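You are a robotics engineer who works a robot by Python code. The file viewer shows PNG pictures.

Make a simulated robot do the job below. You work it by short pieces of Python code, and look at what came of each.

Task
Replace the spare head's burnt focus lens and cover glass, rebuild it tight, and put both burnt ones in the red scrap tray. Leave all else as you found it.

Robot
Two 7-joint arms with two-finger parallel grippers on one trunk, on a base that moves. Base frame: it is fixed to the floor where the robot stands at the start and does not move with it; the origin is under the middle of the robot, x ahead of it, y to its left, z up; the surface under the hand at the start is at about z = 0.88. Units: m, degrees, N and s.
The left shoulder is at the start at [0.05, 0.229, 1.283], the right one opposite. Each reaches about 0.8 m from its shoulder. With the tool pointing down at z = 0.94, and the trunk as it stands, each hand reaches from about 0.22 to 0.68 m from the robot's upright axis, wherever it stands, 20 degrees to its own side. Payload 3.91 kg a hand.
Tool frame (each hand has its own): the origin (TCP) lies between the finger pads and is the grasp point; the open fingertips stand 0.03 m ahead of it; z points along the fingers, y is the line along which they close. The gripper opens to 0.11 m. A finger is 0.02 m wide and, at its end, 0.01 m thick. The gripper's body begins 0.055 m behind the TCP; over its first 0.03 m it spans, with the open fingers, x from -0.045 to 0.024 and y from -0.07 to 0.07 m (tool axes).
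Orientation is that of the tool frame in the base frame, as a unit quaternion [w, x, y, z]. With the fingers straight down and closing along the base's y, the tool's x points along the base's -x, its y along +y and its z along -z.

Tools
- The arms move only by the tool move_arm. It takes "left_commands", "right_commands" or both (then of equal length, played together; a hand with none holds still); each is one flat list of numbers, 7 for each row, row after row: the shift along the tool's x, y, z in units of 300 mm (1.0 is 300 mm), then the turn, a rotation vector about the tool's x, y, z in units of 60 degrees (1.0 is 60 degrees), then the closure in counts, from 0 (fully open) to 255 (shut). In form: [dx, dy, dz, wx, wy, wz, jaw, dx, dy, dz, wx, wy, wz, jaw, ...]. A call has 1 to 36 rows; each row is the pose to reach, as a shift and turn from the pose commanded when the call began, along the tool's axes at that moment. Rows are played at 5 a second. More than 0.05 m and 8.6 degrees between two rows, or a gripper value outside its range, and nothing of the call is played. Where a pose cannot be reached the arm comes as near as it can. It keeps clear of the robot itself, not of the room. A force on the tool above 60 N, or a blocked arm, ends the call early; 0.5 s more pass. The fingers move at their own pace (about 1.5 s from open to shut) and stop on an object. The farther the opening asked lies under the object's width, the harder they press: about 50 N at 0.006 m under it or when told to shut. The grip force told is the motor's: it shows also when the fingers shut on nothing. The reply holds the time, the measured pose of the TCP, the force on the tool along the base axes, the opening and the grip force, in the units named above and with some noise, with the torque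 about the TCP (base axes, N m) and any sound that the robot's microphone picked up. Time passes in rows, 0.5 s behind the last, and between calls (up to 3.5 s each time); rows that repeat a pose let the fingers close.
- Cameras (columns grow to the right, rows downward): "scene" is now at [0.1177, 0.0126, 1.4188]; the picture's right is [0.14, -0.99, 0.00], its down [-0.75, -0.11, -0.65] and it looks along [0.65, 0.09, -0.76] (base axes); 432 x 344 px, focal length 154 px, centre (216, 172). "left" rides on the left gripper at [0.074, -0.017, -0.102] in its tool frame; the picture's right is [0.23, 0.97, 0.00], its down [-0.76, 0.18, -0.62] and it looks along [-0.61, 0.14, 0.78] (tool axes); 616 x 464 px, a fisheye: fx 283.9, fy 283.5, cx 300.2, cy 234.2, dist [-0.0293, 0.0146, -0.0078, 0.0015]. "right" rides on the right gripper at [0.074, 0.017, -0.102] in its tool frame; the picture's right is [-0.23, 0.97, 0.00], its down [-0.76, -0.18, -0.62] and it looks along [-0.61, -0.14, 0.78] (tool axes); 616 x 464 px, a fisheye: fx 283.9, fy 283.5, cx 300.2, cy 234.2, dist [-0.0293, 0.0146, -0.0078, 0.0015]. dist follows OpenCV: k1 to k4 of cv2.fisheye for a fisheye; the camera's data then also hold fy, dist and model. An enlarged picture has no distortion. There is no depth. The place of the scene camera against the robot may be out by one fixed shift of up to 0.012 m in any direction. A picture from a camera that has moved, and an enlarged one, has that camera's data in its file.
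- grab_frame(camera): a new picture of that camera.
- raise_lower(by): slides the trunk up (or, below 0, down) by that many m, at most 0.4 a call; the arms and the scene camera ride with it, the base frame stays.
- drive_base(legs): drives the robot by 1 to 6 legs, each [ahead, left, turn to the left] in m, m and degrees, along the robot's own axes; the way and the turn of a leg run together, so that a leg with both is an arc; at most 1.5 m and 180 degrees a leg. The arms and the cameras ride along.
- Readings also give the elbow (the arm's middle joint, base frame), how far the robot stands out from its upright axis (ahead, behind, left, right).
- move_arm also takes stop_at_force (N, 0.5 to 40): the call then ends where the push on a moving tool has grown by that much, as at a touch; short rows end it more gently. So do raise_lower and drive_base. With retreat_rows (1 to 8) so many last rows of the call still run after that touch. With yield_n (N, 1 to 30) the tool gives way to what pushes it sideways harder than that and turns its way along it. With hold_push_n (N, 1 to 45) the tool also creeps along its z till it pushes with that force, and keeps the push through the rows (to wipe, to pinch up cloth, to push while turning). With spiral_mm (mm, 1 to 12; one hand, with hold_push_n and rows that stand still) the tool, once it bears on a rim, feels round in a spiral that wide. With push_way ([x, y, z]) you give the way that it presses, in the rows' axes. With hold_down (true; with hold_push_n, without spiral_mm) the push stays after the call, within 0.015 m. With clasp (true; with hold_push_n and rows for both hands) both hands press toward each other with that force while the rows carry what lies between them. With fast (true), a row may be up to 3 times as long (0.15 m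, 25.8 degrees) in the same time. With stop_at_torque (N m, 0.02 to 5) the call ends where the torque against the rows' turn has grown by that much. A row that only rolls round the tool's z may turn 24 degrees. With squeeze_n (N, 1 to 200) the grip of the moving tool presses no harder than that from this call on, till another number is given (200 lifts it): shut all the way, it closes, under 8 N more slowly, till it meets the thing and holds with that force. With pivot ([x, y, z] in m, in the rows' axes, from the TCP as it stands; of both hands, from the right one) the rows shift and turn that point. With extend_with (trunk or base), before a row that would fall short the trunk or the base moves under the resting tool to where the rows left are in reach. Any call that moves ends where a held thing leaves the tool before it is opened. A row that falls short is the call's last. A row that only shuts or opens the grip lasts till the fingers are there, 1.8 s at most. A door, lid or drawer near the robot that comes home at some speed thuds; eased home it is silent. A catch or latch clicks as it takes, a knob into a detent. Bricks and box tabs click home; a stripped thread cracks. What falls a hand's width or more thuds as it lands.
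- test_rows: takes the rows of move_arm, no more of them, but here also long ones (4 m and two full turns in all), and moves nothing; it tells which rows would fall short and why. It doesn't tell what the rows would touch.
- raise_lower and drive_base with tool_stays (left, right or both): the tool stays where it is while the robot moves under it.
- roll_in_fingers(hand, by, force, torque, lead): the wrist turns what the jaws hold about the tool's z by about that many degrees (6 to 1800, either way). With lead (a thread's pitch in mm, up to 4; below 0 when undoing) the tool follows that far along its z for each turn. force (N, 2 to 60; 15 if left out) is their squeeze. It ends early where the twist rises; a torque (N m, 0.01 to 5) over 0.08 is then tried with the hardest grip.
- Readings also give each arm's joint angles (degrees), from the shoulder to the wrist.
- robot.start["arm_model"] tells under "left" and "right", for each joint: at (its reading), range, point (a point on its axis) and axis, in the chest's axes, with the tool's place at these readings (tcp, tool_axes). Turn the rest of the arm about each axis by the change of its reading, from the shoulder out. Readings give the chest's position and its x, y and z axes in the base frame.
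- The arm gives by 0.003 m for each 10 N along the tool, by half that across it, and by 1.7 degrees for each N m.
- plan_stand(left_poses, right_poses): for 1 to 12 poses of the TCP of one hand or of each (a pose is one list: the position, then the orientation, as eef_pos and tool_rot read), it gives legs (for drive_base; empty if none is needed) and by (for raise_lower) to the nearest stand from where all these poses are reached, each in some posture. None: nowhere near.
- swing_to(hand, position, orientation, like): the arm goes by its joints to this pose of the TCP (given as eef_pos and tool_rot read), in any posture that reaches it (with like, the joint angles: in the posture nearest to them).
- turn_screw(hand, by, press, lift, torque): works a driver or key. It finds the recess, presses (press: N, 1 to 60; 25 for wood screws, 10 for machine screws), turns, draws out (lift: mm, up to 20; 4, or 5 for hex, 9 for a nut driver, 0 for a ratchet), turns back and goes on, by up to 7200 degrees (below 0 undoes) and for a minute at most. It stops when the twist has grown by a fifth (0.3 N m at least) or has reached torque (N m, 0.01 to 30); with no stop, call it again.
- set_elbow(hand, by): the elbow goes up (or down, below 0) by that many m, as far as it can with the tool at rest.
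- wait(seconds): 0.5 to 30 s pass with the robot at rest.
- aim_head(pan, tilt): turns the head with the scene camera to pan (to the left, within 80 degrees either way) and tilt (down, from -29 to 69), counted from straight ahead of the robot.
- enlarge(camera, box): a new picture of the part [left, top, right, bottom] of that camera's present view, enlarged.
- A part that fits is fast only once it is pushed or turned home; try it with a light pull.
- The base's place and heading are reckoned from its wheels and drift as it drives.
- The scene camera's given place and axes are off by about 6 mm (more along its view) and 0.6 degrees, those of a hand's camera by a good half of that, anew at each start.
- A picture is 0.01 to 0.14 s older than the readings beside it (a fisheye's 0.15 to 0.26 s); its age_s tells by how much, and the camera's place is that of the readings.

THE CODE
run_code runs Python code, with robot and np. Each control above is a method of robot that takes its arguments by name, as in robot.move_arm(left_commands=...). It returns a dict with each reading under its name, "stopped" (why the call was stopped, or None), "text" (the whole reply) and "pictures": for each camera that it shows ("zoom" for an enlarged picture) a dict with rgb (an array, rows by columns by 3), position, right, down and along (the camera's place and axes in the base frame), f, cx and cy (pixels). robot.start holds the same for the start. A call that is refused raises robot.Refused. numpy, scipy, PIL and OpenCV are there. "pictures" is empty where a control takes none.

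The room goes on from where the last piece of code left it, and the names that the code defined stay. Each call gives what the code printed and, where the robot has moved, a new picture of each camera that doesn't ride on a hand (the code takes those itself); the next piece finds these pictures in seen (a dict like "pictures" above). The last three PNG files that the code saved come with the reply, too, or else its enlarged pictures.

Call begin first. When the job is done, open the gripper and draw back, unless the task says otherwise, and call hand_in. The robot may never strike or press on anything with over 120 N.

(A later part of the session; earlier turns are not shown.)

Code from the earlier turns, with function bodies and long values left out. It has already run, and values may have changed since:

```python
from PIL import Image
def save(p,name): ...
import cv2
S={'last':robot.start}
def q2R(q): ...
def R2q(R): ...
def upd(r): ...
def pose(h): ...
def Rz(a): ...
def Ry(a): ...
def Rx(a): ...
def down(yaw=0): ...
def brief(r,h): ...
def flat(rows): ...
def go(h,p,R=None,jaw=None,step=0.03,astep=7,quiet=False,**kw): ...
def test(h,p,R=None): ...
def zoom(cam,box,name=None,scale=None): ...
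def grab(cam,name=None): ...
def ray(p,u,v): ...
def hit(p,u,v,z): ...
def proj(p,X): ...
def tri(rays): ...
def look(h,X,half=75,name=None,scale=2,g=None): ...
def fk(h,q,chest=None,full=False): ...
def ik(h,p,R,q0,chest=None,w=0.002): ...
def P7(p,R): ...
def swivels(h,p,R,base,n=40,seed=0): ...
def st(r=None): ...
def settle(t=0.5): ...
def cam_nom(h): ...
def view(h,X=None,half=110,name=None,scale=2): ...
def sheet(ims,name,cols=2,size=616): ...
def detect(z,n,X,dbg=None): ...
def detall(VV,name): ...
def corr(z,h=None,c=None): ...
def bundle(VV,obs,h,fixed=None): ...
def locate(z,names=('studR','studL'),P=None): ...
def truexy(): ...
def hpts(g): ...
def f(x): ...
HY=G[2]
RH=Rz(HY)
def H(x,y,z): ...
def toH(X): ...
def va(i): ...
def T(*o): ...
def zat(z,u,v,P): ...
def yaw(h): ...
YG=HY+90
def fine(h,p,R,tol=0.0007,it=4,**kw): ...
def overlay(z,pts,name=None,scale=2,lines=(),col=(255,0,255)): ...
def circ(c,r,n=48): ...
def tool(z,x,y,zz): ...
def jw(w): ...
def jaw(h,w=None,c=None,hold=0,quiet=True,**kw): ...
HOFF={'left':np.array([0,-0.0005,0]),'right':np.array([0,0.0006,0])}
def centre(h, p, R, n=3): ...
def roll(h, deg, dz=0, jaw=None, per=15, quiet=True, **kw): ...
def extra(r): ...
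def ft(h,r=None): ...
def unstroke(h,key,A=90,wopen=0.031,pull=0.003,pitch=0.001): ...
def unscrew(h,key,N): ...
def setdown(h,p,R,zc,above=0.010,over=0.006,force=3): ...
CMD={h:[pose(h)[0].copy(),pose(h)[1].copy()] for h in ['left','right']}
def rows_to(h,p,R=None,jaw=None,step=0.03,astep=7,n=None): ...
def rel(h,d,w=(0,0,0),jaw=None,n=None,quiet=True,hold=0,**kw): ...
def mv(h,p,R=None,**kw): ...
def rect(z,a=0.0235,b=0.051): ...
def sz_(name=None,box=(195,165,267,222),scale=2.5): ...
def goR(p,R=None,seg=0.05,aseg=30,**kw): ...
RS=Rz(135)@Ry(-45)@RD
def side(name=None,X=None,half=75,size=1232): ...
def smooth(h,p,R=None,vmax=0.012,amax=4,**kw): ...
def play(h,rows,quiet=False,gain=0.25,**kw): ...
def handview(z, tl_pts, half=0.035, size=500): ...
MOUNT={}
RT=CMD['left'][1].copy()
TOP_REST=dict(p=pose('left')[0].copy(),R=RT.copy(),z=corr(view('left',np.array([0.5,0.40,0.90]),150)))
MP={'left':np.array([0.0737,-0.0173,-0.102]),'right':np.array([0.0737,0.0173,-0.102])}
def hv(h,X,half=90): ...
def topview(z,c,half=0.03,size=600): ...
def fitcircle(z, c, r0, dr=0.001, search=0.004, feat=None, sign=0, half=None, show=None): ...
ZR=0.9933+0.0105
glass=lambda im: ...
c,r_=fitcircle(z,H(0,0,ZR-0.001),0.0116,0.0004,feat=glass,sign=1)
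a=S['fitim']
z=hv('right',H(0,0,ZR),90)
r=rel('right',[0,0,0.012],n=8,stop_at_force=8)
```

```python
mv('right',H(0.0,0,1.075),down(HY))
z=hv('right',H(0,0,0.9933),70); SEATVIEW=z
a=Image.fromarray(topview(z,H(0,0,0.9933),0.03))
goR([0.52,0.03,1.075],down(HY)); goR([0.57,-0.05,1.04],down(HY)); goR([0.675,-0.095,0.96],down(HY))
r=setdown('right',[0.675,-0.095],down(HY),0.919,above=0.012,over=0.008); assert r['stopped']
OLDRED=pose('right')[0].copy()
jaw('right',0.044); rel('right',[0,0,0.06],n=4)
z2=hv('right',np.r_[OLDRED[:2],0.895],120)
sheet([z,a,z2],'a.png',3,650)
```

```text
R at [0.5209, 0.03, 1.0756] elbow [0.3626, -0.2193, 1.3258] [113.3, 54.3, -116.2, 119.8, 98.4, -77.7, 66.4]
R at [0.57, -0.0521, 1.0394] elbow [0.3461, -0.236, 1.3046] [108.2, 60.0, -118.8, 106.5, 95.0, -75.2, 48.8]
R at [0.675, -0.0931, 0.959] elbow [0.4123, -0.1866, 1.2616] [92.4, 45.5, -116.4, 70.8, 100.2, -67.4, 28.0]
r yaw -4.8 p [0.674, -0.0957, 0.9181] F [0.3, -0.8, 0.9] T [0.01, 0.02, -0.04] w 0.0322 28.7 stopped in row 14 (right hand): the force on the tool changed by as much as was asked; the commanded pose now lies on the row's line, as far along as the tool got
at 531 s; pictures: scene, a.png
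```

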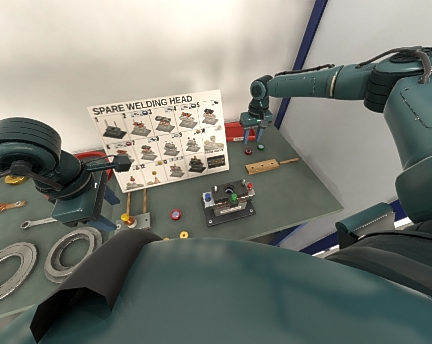

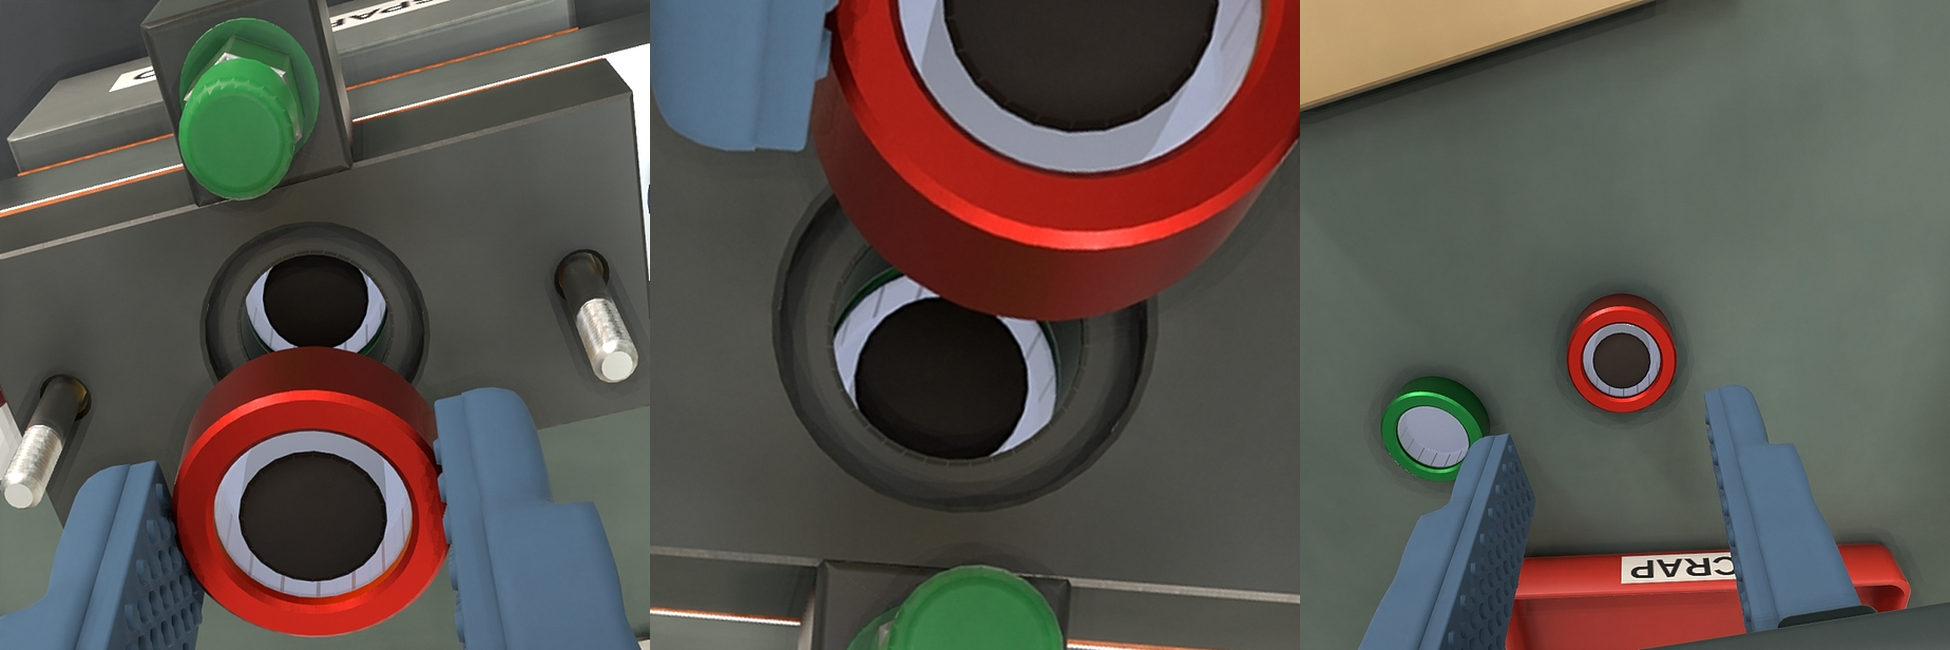

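```python
jaw('right',0.1098)
goR([0.63,-0.11,1.04],down(60)); goR([0.63,-0.11,1.04],down(135)); goR([0.565,-0.035,1.02],RS)
GB=0.026
mv('left',[0.47,0.25,1.09],down(YG)); jaw('left',0.060)
mv('left',H(0,GB,1.085)+HOFF['left'],down(YG))
mv('left',H(0,GB,1.045)+HOFF['left'],down(YG))
r=mv('left',H(0,GB,1.0065)+HOFF['left'],down(YG),step=0.005,stop_at_force=5); ft('left'); assert not r['stopped']
jaw('left',c=255,hold=2); ft('left')
a=side(); z=hv('left',H(0,-0.01,0.99),190)
REF_BLK=dict(z=z,side=S['side'],cmd=[CMD['left'][0].copy(),CMD['left'][1].copy()],p=pose('left'))
sheet([a,z],'a.png',2,900)
```

```text
R at [0.6292, -0.1104, 1.0391] elbow [0.3636, -0.2294, 1.2913] [101.7, 57.3, -112.9, 86.6, 97.4, -77.6, -32.2]
R at [0.6322, -0.1086, 1.0391] elbow [0.3625, -0.2294, 1.2888] [99.6, 57.3, -110.0, 86.3, 96.1, -78.6, -107.1]
R at [0.567, -0.0346, 1.0201] elbow [0.3874, -0.2078, 1.2452] [85.5, 52.3, -103.9, 72.4, 132.8, -93.7, -119.6]
l yaw 85.5 p [0.4631, 0.1252, 1.0041] F [0.3, -0.3, -0.3] T [-0.01, 0.0, 0.01] w 0.0595 0.0 
l yaw 85.4 p [0.4625, 0.125, 1.0043] F [-2.9, -1.3, 0.3] T [0.05, 0.0, 0.05] w 0.0479 49.7
at 552 s; pictures: scene, a.png
```

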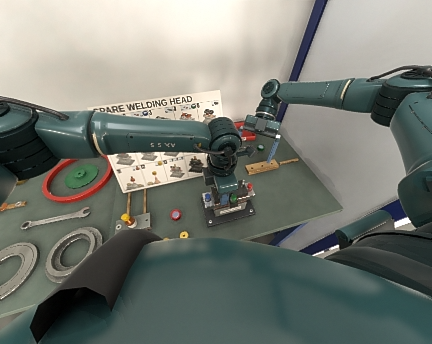

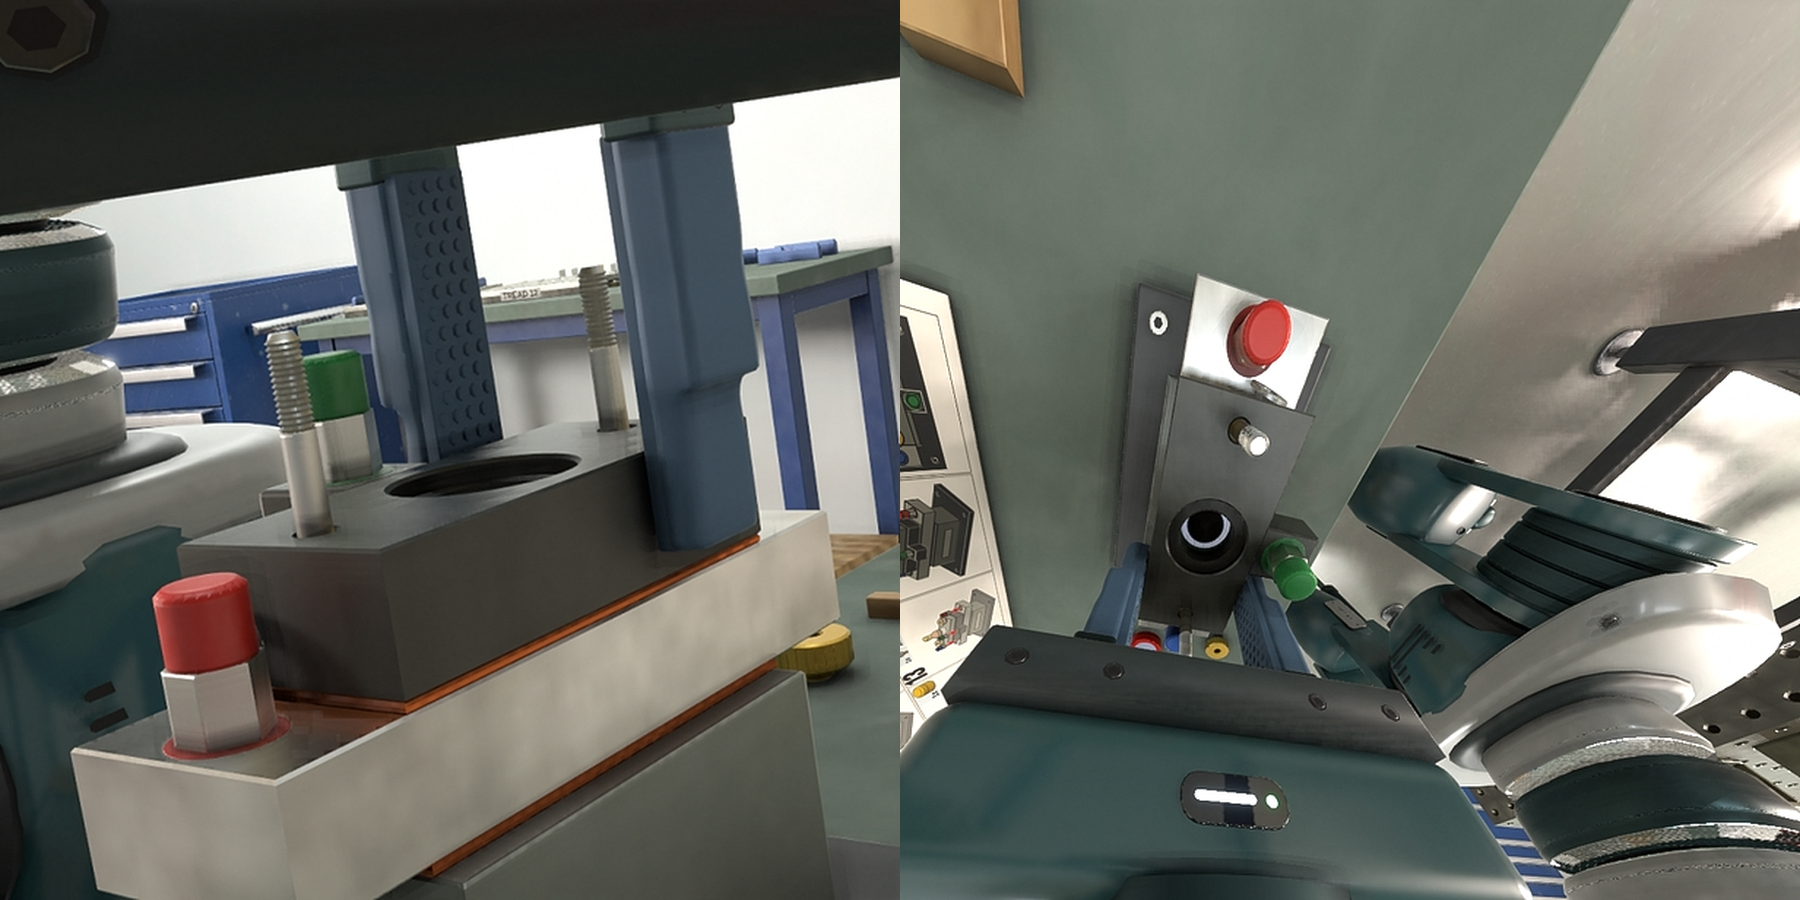

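```python
rel('left',[-0.0005,-0.0002,0],gain=0)
ims=[]
for k in range(2):
    r=rel('left',[0,0,0.006],n=10,stop_at_force=15,gain=0,hold=2); ft('left'); assert not r['stopped']
    ims+=[side(),hv('left',H(-0.005,-0.055,0.975),60)]
sheet(ims,'a.png',2,750)
```

```text
l yaw 85.4 p [0.4624, 0.1246, 1.0113] F [-0.2, -0.1, -4.8] T [0.07, -0.02, 0.02] w 0.0479 50.2 
l yaw 85.4 p [0.4627, 0.1239, 1.0165] F [-0.2, -0.4, -3.3] T [0.1, -0.02, 0.01] w 0.0479 50.1
at 560 s; pictures: scene, a.png
```

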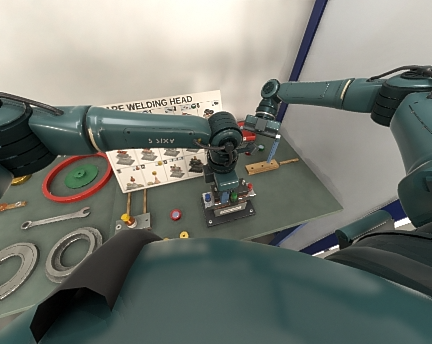

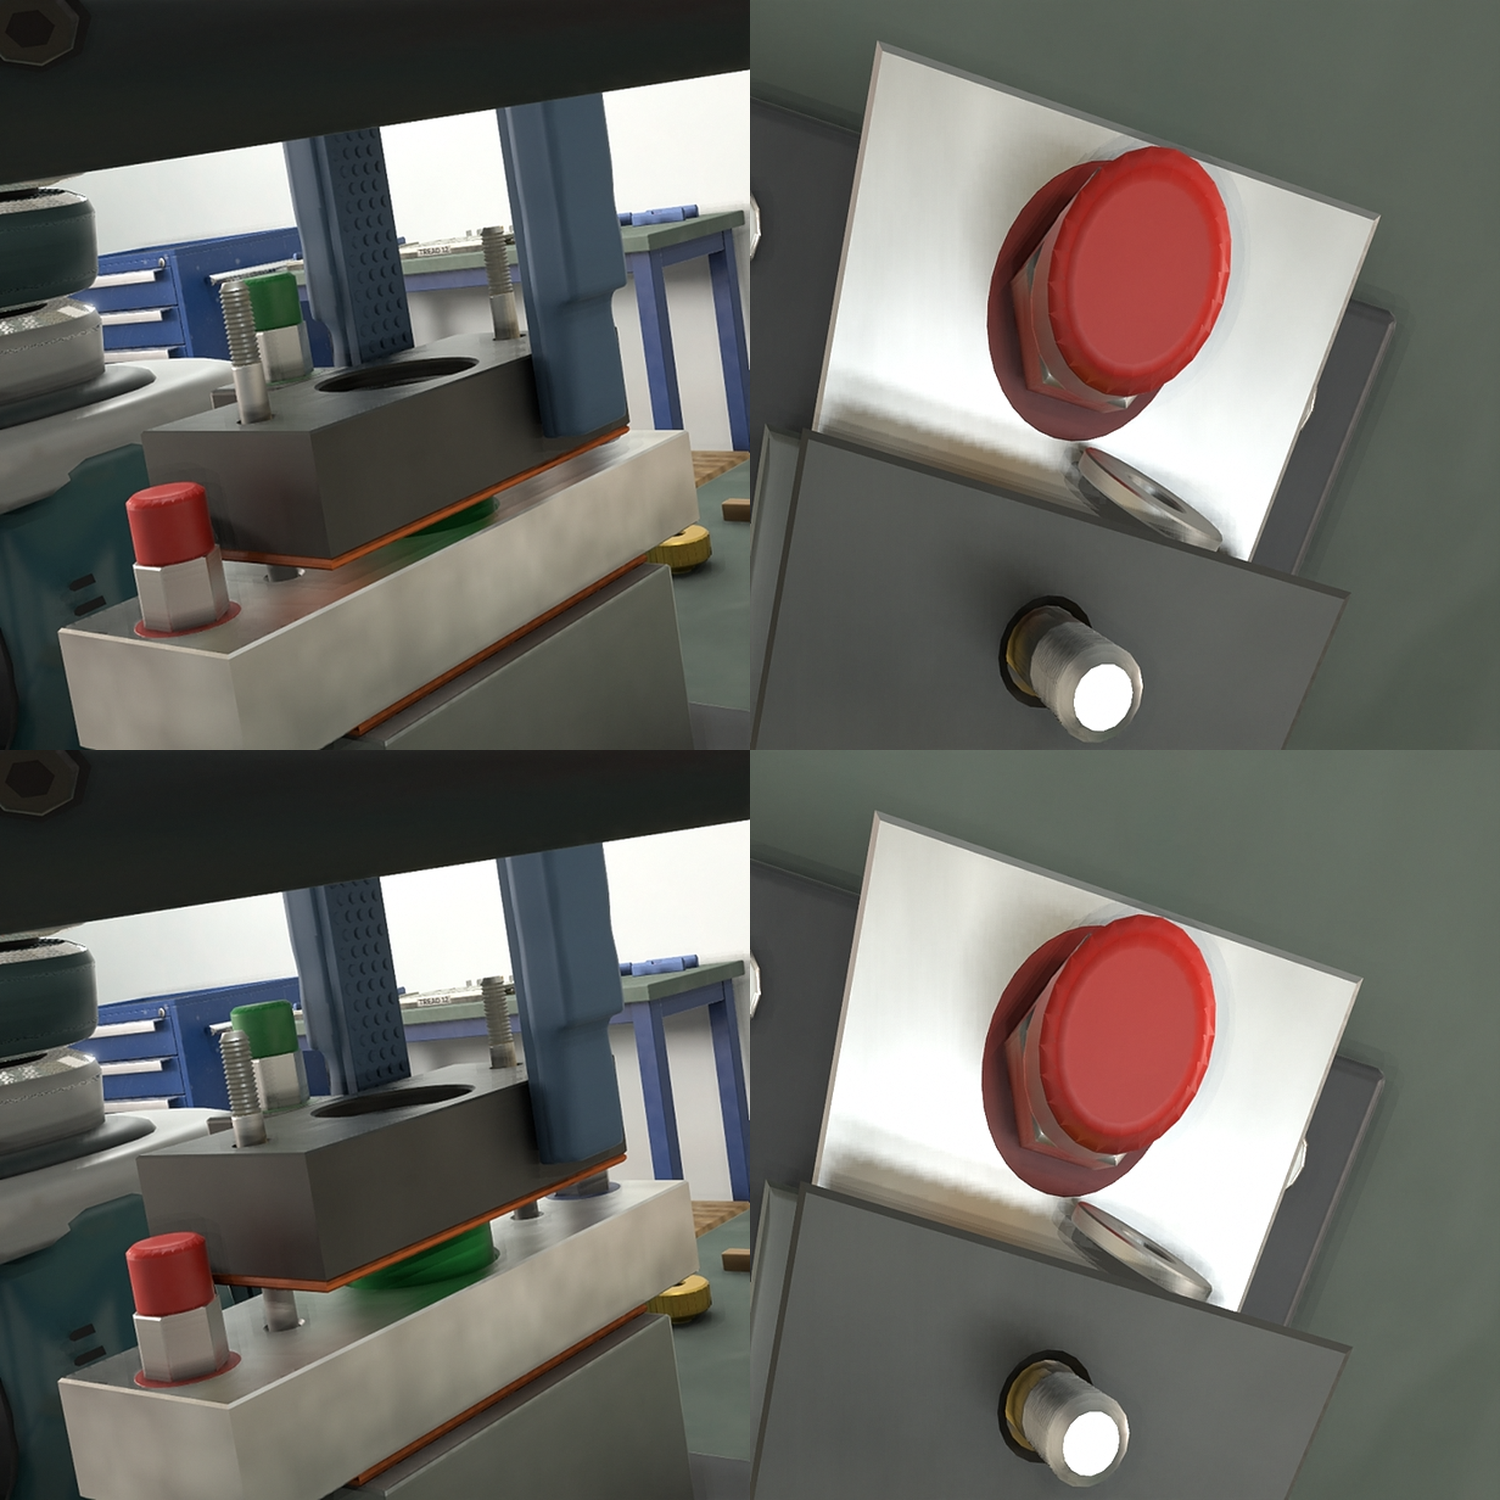

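```python
ims=[]
for k in range(2):
    r=rel('left',[0,0,0.006],n=12,stop_at_force=15,gain=0,hold=2); ft('left'); assert not r['stopped']
    ims+=[side(),hv('left',H(-0.005,-0.055,0.975),60)]
sheet(ims,'a.png',2,750)
```

```text
l yaw 85.4 p [0.4613, 0.124, 1.0223] F [-0.8, -3.5, -3.9] T [0.05, 0.0, 0.02] w 0.0479 49.7 
l yaw 85.4 p [0.4624, 0.1255, 1.0285] F [-1.8, -1.8, -4.0] T [0.0, -0.02, 0.05] w 0.0479 50.2
at 568 s; pictures: scene, a.png
```

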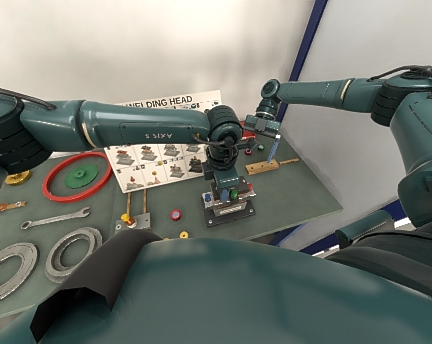

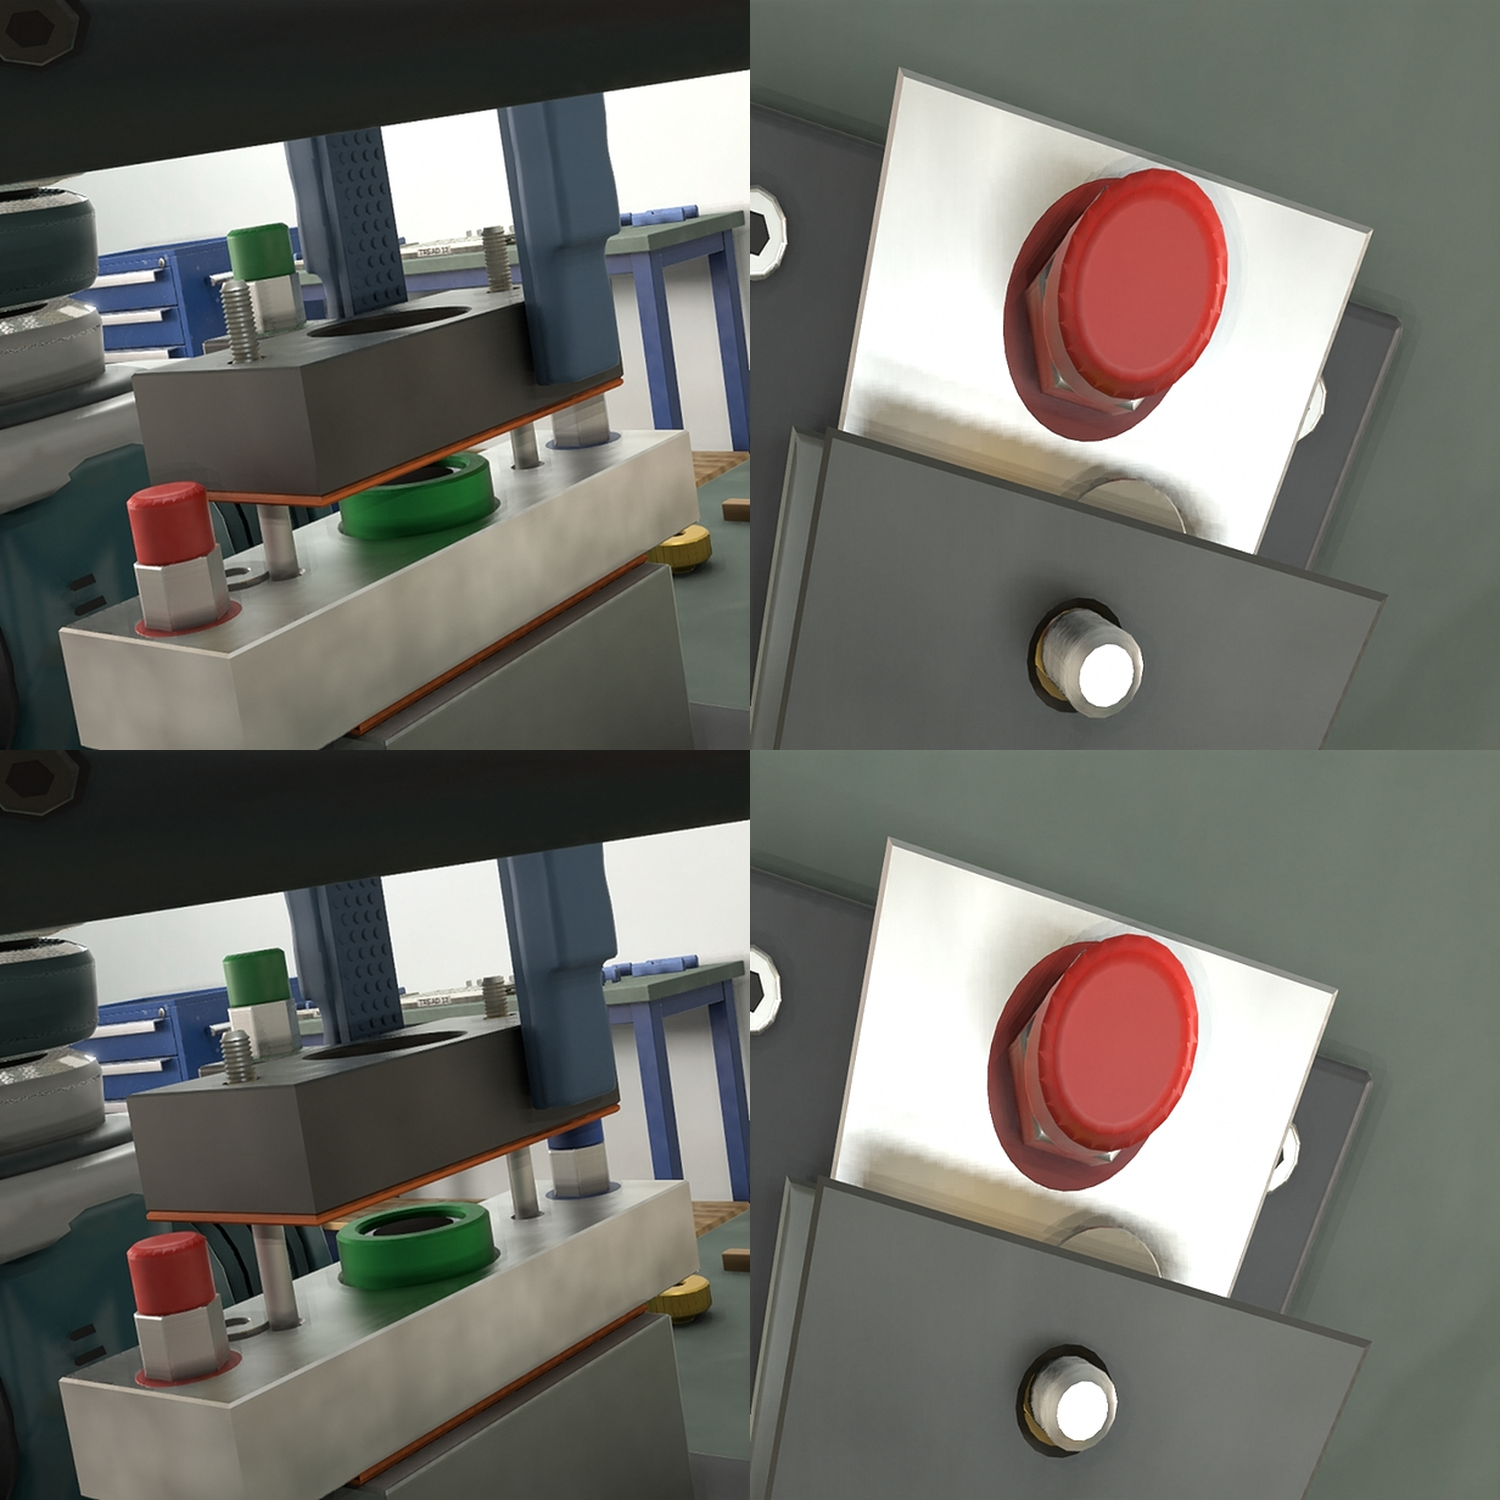

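```python
r=rel('left',[-0.0002,-0.0003,0.018],n=14,stop_at_force=15,gain=0,hold=2); ft('left'); assert not r['stopped']
r=rel('left',[0,0,0.013],n=10,stop_at_force=15,gain=0,hold=2); ft('left'); assert not r['stopped']
a=side(); REF_BLK['hi']=dict(z=hv('left',H(0,0.0,1.04),170),side=S['side'],sc=sz_(),p=pose('left'),cmd=CMD['left'][0].copy())
r=rel('left',[0,0,0.012],n=10,stop_at_force=15,gain=0,hold=2); ft('left')
b=side()
sheet([a,b],'a.png',2,800)
```

```text
l yaw 85.2 p [0.4636, 0.1246, 1.0469] F [-0.6, -0.5, -3.3] T [0.08, -0.01, 0.01] w 0.0479 49.8 
l yaw 85.2 p [0.4619, 0.1252, 1.06] F [0.0, -0.4, -3.6] T [0.06, -0.01, 0.07] w 0.0479 49.8 
l yaw 85.4 p [0.4629, 0.1243, 1.0729] F [0.4, -0.7, -3.3] T [0.12, 0.0, -0.01] w 0.0479 50.5
at 578 s; pictures: scene, a.png
```

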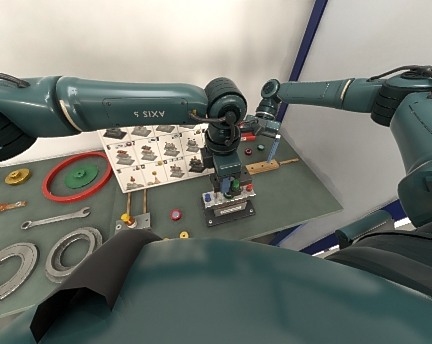

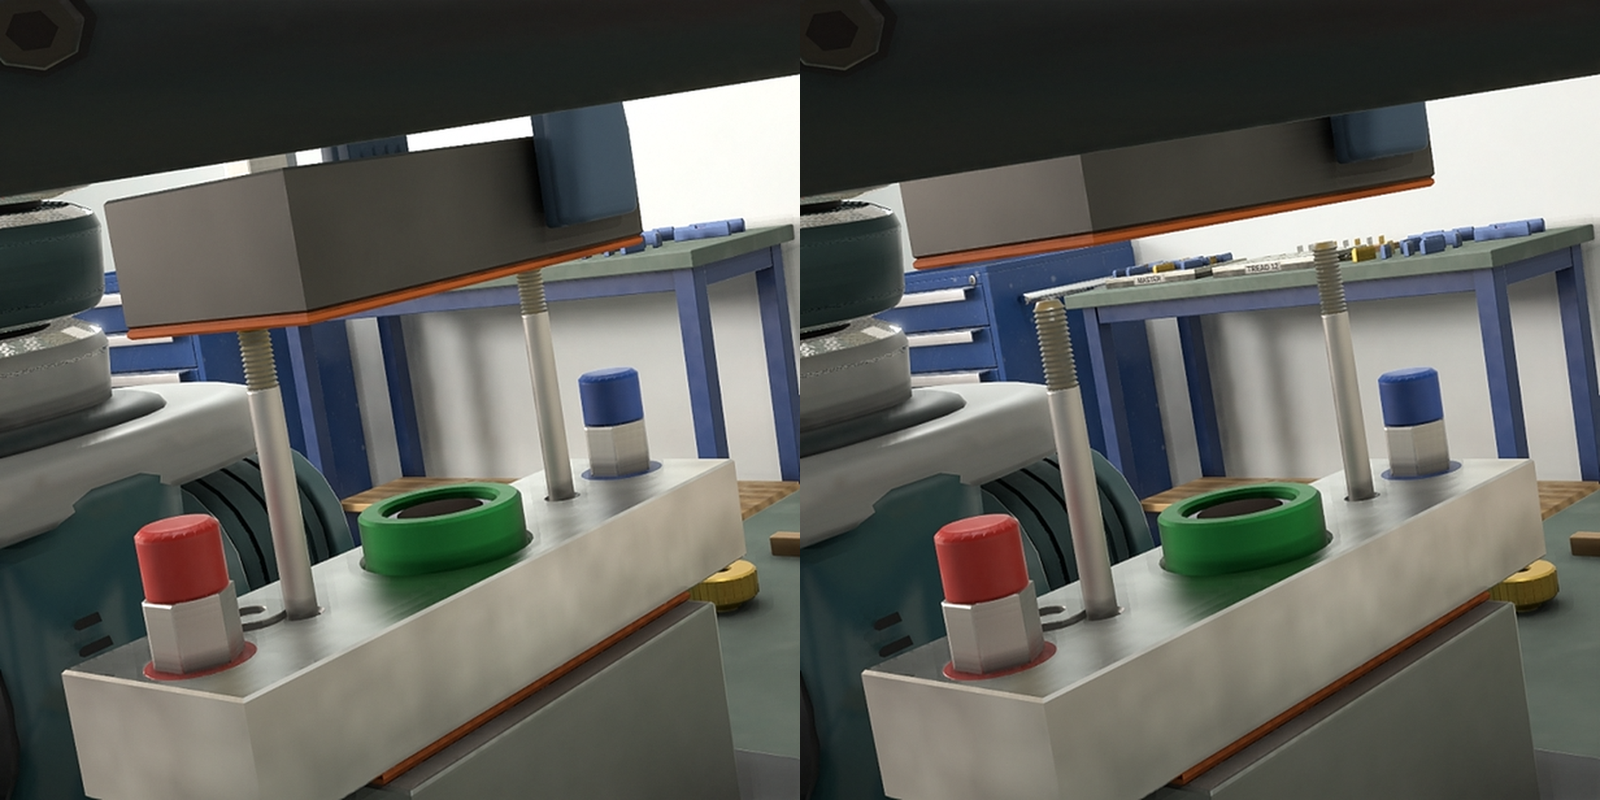

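```python
RB=CMD['left'][1].copy()
smooth('left',CMD['left'][0]+RH@np.array([0,0.16,0.0]),RB,vmax=0.012); ft('left')
smooth('left',[0.427,0.39,0.99],RB,vmax=0.012); ft('left')
smooth('left',[0.427,0.437,0.965],RB,vmax=0.012); ft('left'); st()
z=hv('left',np.array([0.44,0.40,0.91]),170)
c=np.r_[z['tp'][:2],0.888]
overlay(z,[c],'a.png',lines=[[c+RH@np.array([a,b-GB,0]) for a,b in [(-.024,-.052),(.024,-.052),(.024,.052),(-.024,.052),(-.024,-.052)]],[c+RH@np.array([a,b,0.015]) for a,b in [(.028,-.01),(.043,-.01),(.043,.01),(.028,.01),(.028,-.01)]]])
```

```text
l yaw 85.4 p [0.4764, 0.2837, 1.0725] F [-0.1, 0.2, -3.2] T [0.1, -0.01, 0.0] w 0.0479 50.0 
l yaw 85.4 p [0.4278, 0.391, 0.9894] F [1.3, -0.6, -4.3] T [0.06, 0.01, -0.03] w 0.0479 50.0 
l yaw 85.2 p [0.4277, 0.4411, 0.9646] F [-0.9, -1.0, -3.5] T [0.05, -0.05, 0.0] w 0.0479 49.9 
base [0.1269, 0.2505, 0.4] chest [0.129, 0.2492, 1.2708] out [0.578, 0.295, 0.534, 0.525] stop None
  left [0.4277, 0.4411, 0.9646] elb [0.3756, 0.7163, 1.2507] [86.7, 53.5, -113.9, 133.1, -110.2, 72.4, -12.0]
  right [0.5671, -0.0344, 1.0198] elb [0.3879, -0.2085, 1.2494] [85.5, 51.9, -105.3, 72.0, 133.2, -92.8, -120.5]
at 588 s; pictures: scene, a.png
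```

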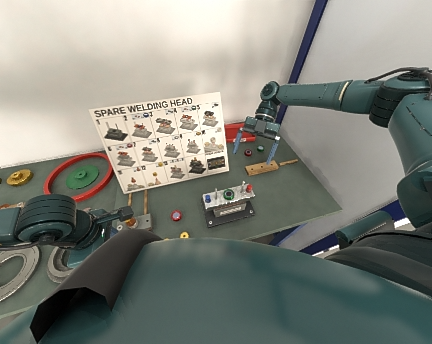

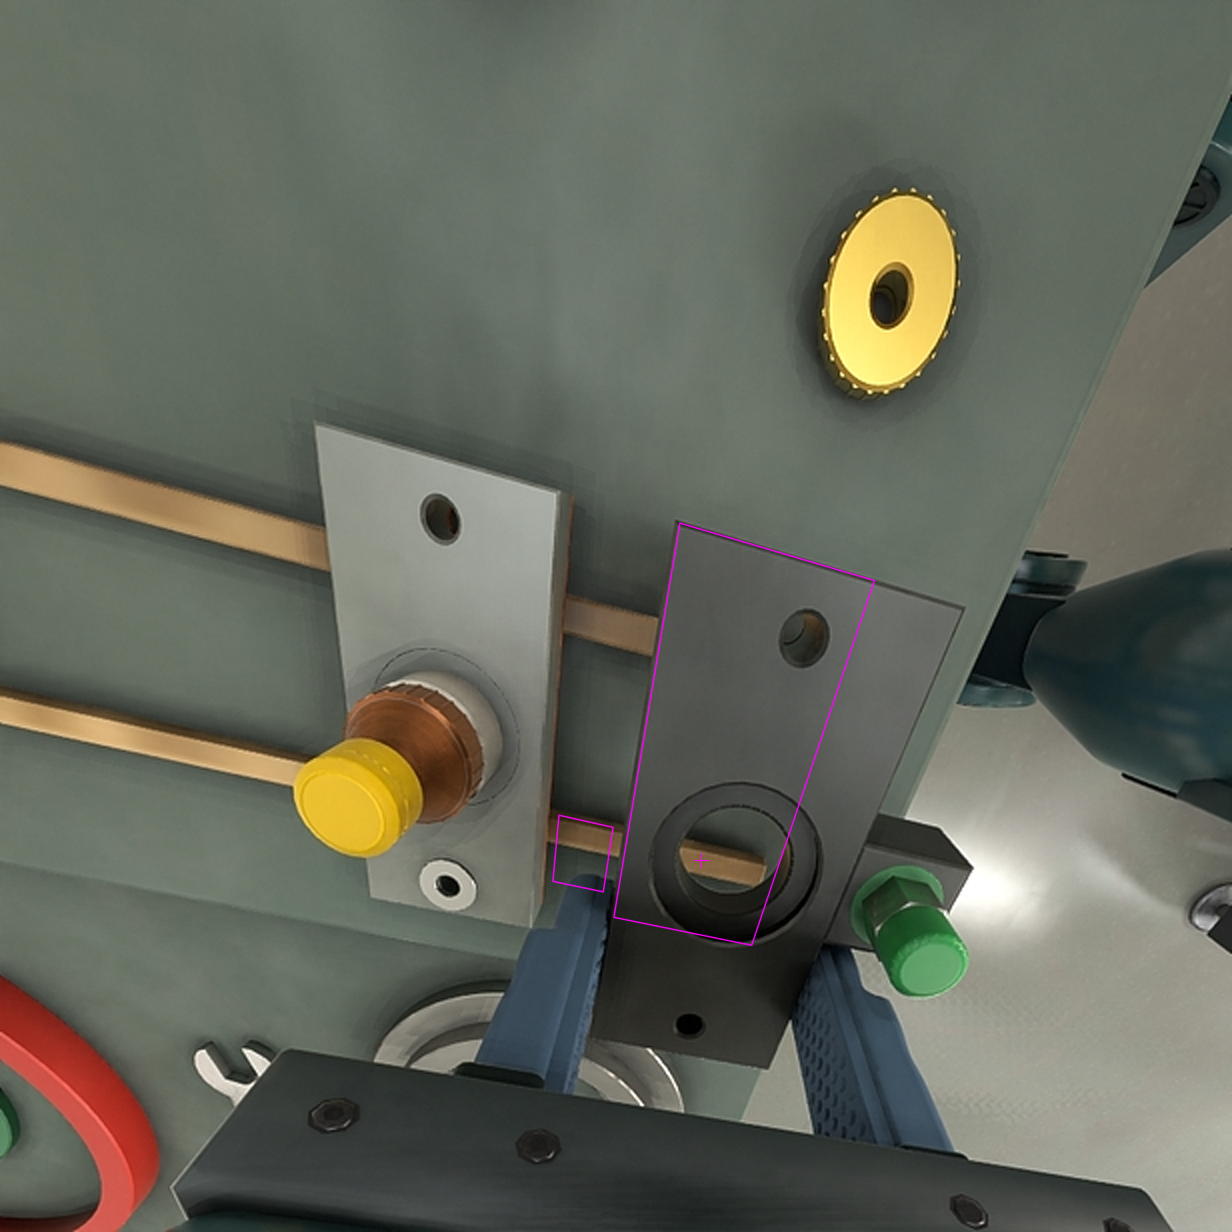

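```python
smooth('left',[0.4265,0.437,0.936],RB,vmax=0.006)
r=rel('left',[0,0,-0.02],n=20,stop_at_force=4); ft('left'); assert r['stopped']
BLK_REST=dict(p=pose('left')[0].copy(),R=RB.copy(),z=hv('left',np.array([0.43,0.41,0.91]),150))
jaw('left',0.055); ft('left')
BLK_REST['z2']=hv('left',np.array([0.43,0.41,0.91]),150); BLK_REST['p2']=pose('left')[0].copy()
smooth('left',CMD['left'][0]+[0,0,0.09],RB,vmax=0.02)
z=hv('left',np.array([0.46,0.41,0.91]),120)
mv('left',[0.45,0.27,1.10],down(YG)); mv('left',H(-0.01,-0.01,1.085),down(YG))
w=hv('left',H(-0.01,-0.048,0.969),60)
sheet([z,w,Image.fromarray(topview(w,H(-0.005,-0.045,0.9696),0.03))],'a.png',3,650)
```

```text
l yaw 85.2 p [0.4284, 0.4361, 0.9249] F [-1.0, 0.1, -2.2] T [0.08, -0.01, -0.04] w 0.0479 49.6 stopped in row 12 (left hand): the force on the tool changed by as much as was asked; the commanded pose now lies on the row's line, as far along as the tool got
l yaw 85.2 p [0.4287, 0.436, 0.925] F [0.0, -1.2, -0.5] T [0.03, -0.02, 0.0] w 0.0547 0.0
at 601 s; pictures: scene, a.png
```

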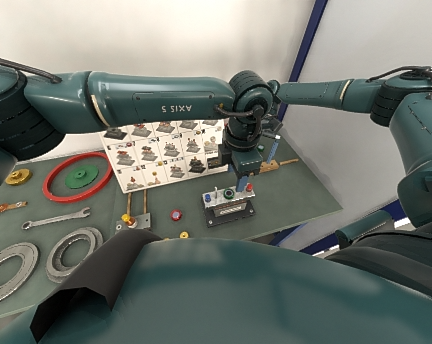

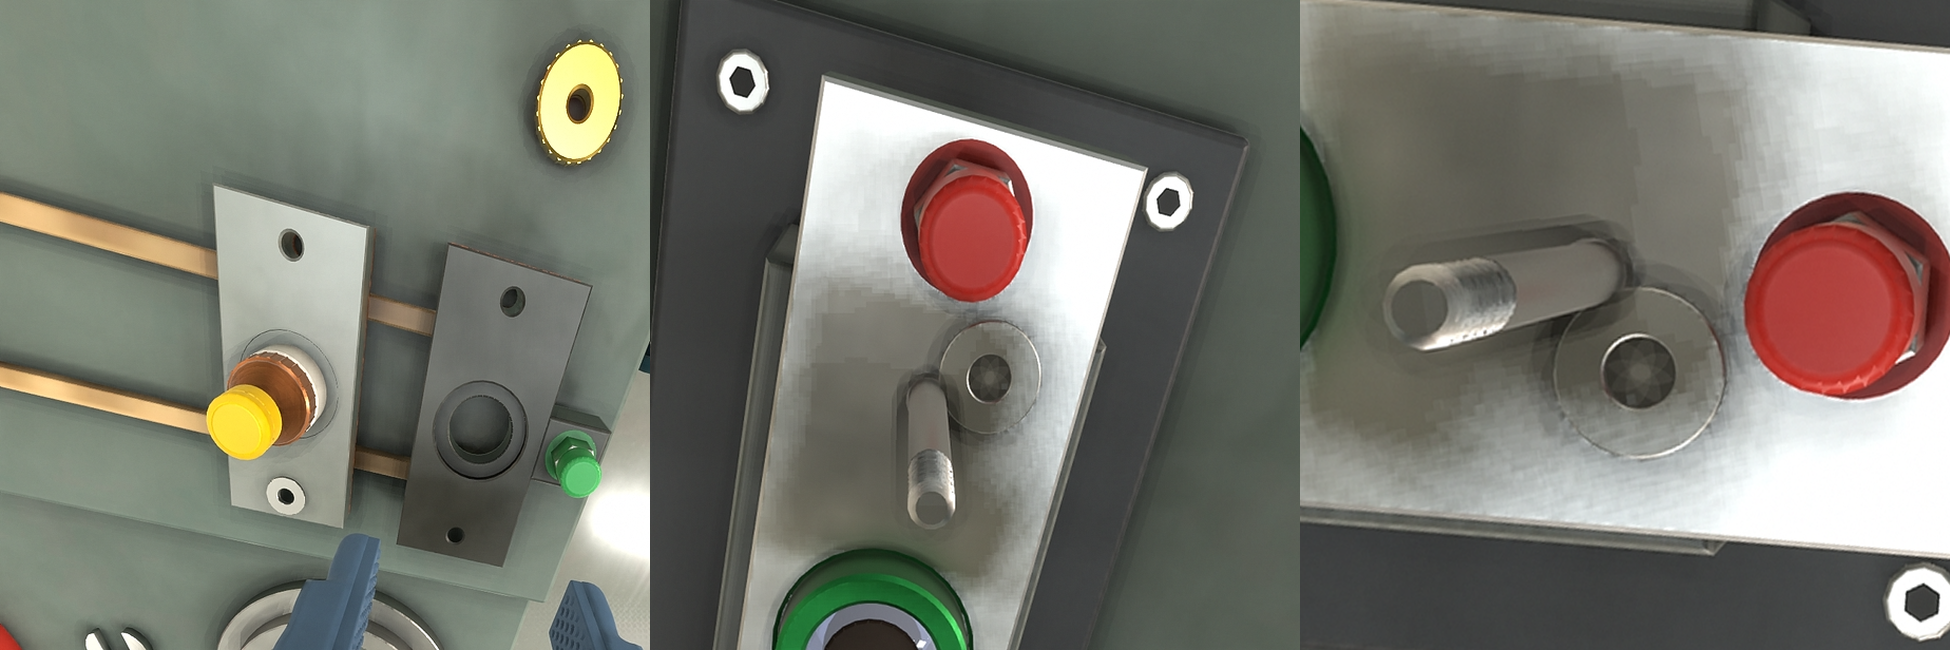

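```python
ZP3=0.968
c,r_=fitcircle(w,H(-0.0092,-0.0465,ZP3+0.0016),0.008,0.0004,search=0.002); W=toH(c); print(W*1000,r_)
c2,r2=fitcircle(w,H(0,-0.0417,1.0258),0.0019,0.0003,search=0.002); print('stud tip',toH(c2)*1000,r2)
AL=11.0; YW=HY-AL; vv=Rz(YW)@np.array([1,0,0]); uu=Rz(YW)@np.array([0,1,0])
W0=c-(c2-H(0,-0.0417,1.0258))*[1,1,0]
jaw('left',0.021)
mv('left',np.r_[(W0-0.0065*vv)[:2],1.075]+HOFF['left'],down(YW)); st()
def fingers(z,wd,zz):
    out=[]
    for s_ in (1,-1):
        P=[tool(z,a,s_*b,0) for a,b in [(-.01,wd/2),(.01,wd/2),(.01,wd/2+.01),(-.01,wd/2+.01),(-.01,wd/2)]]
        out.append([p+z['tR'][:,2]*(zz-p[2])/z['tR'][2,2] for p in P])
    return out
w=hv('left',W0,70)
overlay(w,[W0],'a.png',lines=fingers(w,0.021,ZP3)+[circ(W0,0.008)])
```

```text
[ -9.3126 -46.7699 969.6   ] 0.008070897845758583
stud tip [  -0.6472  -41.2978 1025.8   ] 0.0021213356063570304
base [0.1269, 0.2505, 0.4] chest [0.1282, 0.2494, 1.267] out [0.578, 0.295, 0.295, 0.526] stop None
  left [0.4409, 0.0538, 1.0746] elb [0.4586, 0.355, 1.2809] [93.2, -20.7, -93.0, 77.5, -86.3, 86.8, -97.9]
  right [0.567, -0.0345, 1.0199] elb [0.3891, -0.2126, 1.2452] [86.0, 52.1, -105.2, 72.3, 133.3, -93.1, -120.1]
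at 606 s; pictures: scene, a.png
```

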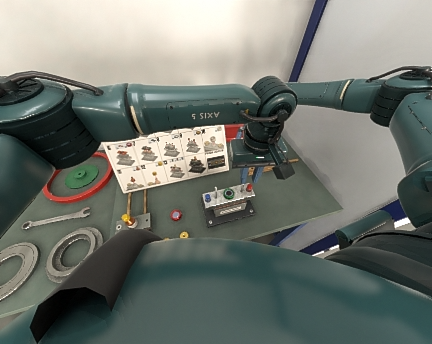

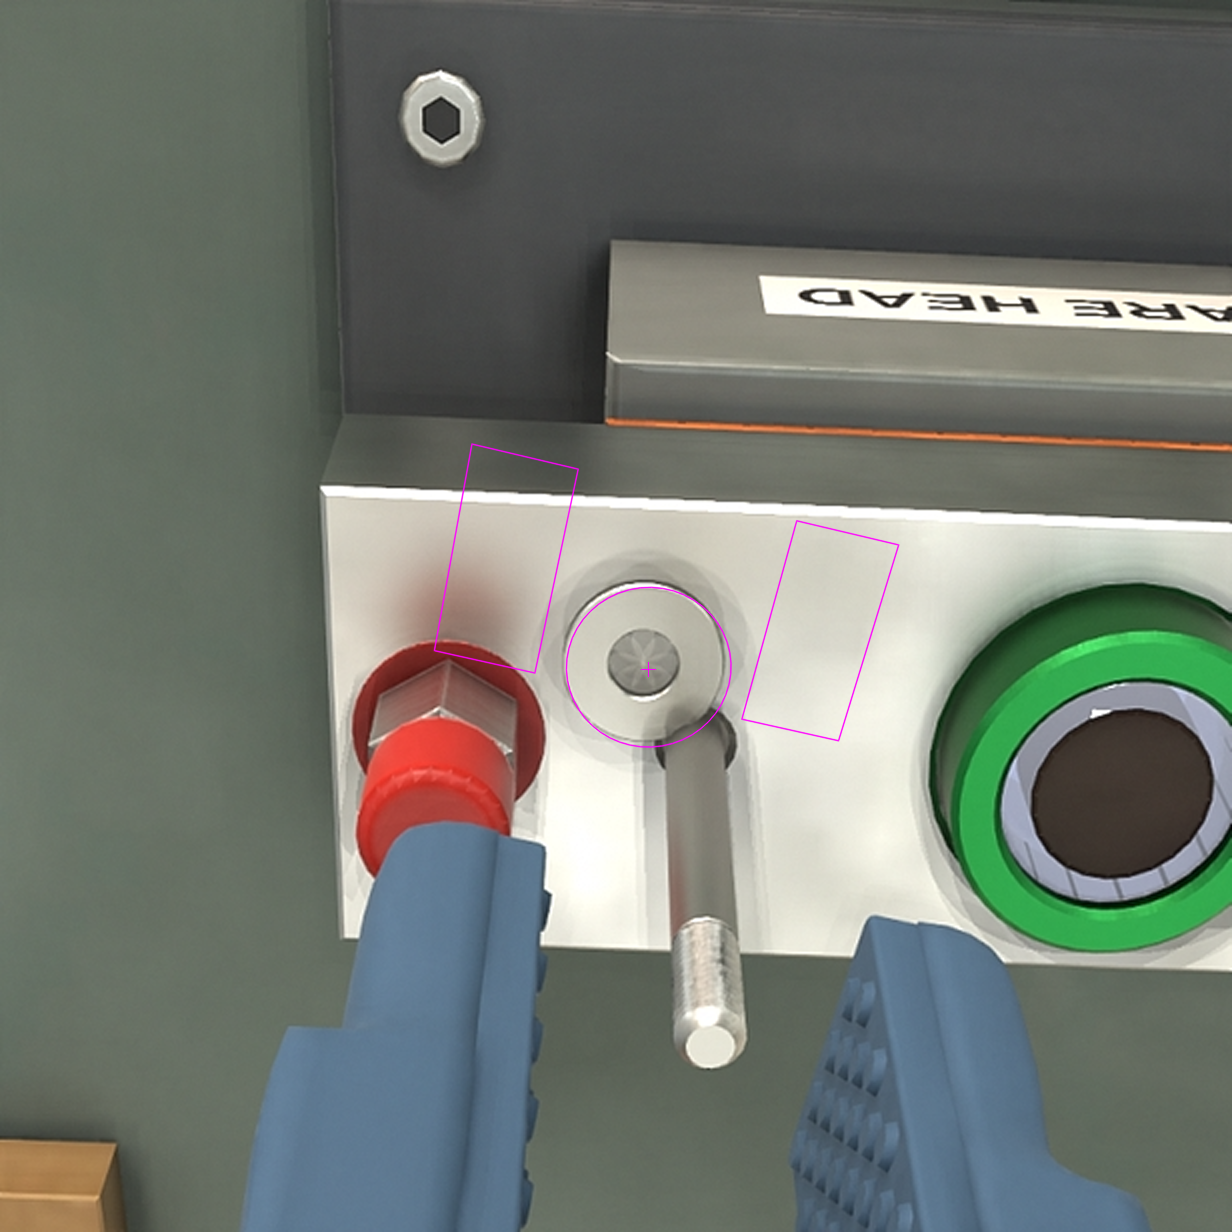

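```python
tg=np.r_[(W0-0.0072*vv)[:2],0]+HOFF['left']
r=mv('left',tg+[0,0,1.03],down(YW),step=0.005,stop_at_force=3); ft('left'); assert not r['stopped']
def washer_off(h,guess,name=None,wd=0.021,search=0.003):
    w=hv(h,guess,60); c,r_=fitcircle(w,guess,0.008,0.0002,search=search)
    o=w['tR'].T@(c-w['tp']); print('washer in tool',o*1000,'r',round(r_*1000,2))
    S['wim']=overlay(w,[c],name,lines=fingers(w,wd,guess[2]-0.0016)+[circ(c,0.008)]); return c,o
c,o=washer_off('left',W0)
d=pose('left')[1]@np.array([o[0]+0.0070,o[1],0])
r=rel('left',d+[0,0,-0.026],n=10,stop_at_force=3); ft('left')
c,o=washer_off('left',W0,'a.png')
```

```text
l yaw -15.3 p [0.4399, 0.0534, 1.0308] F [0.3, -0.8, -0.2] T [0.01, -0.01, -0.02] w 0.0209 0.1 
washer in tool [-7.3302  0.9956 61.4151] r 7.88
l yaw -15.3 p [0.4404, 0.0548, 1.0045] F [-0.2, 1.5, 0.5] T [-0.01, 0.01, 0.01] w 0.0209 0.0 
washer in tool [-7.0019 -0.8754 35.0102] r 7.79
at 612 s; pictures: scene, a.png
```

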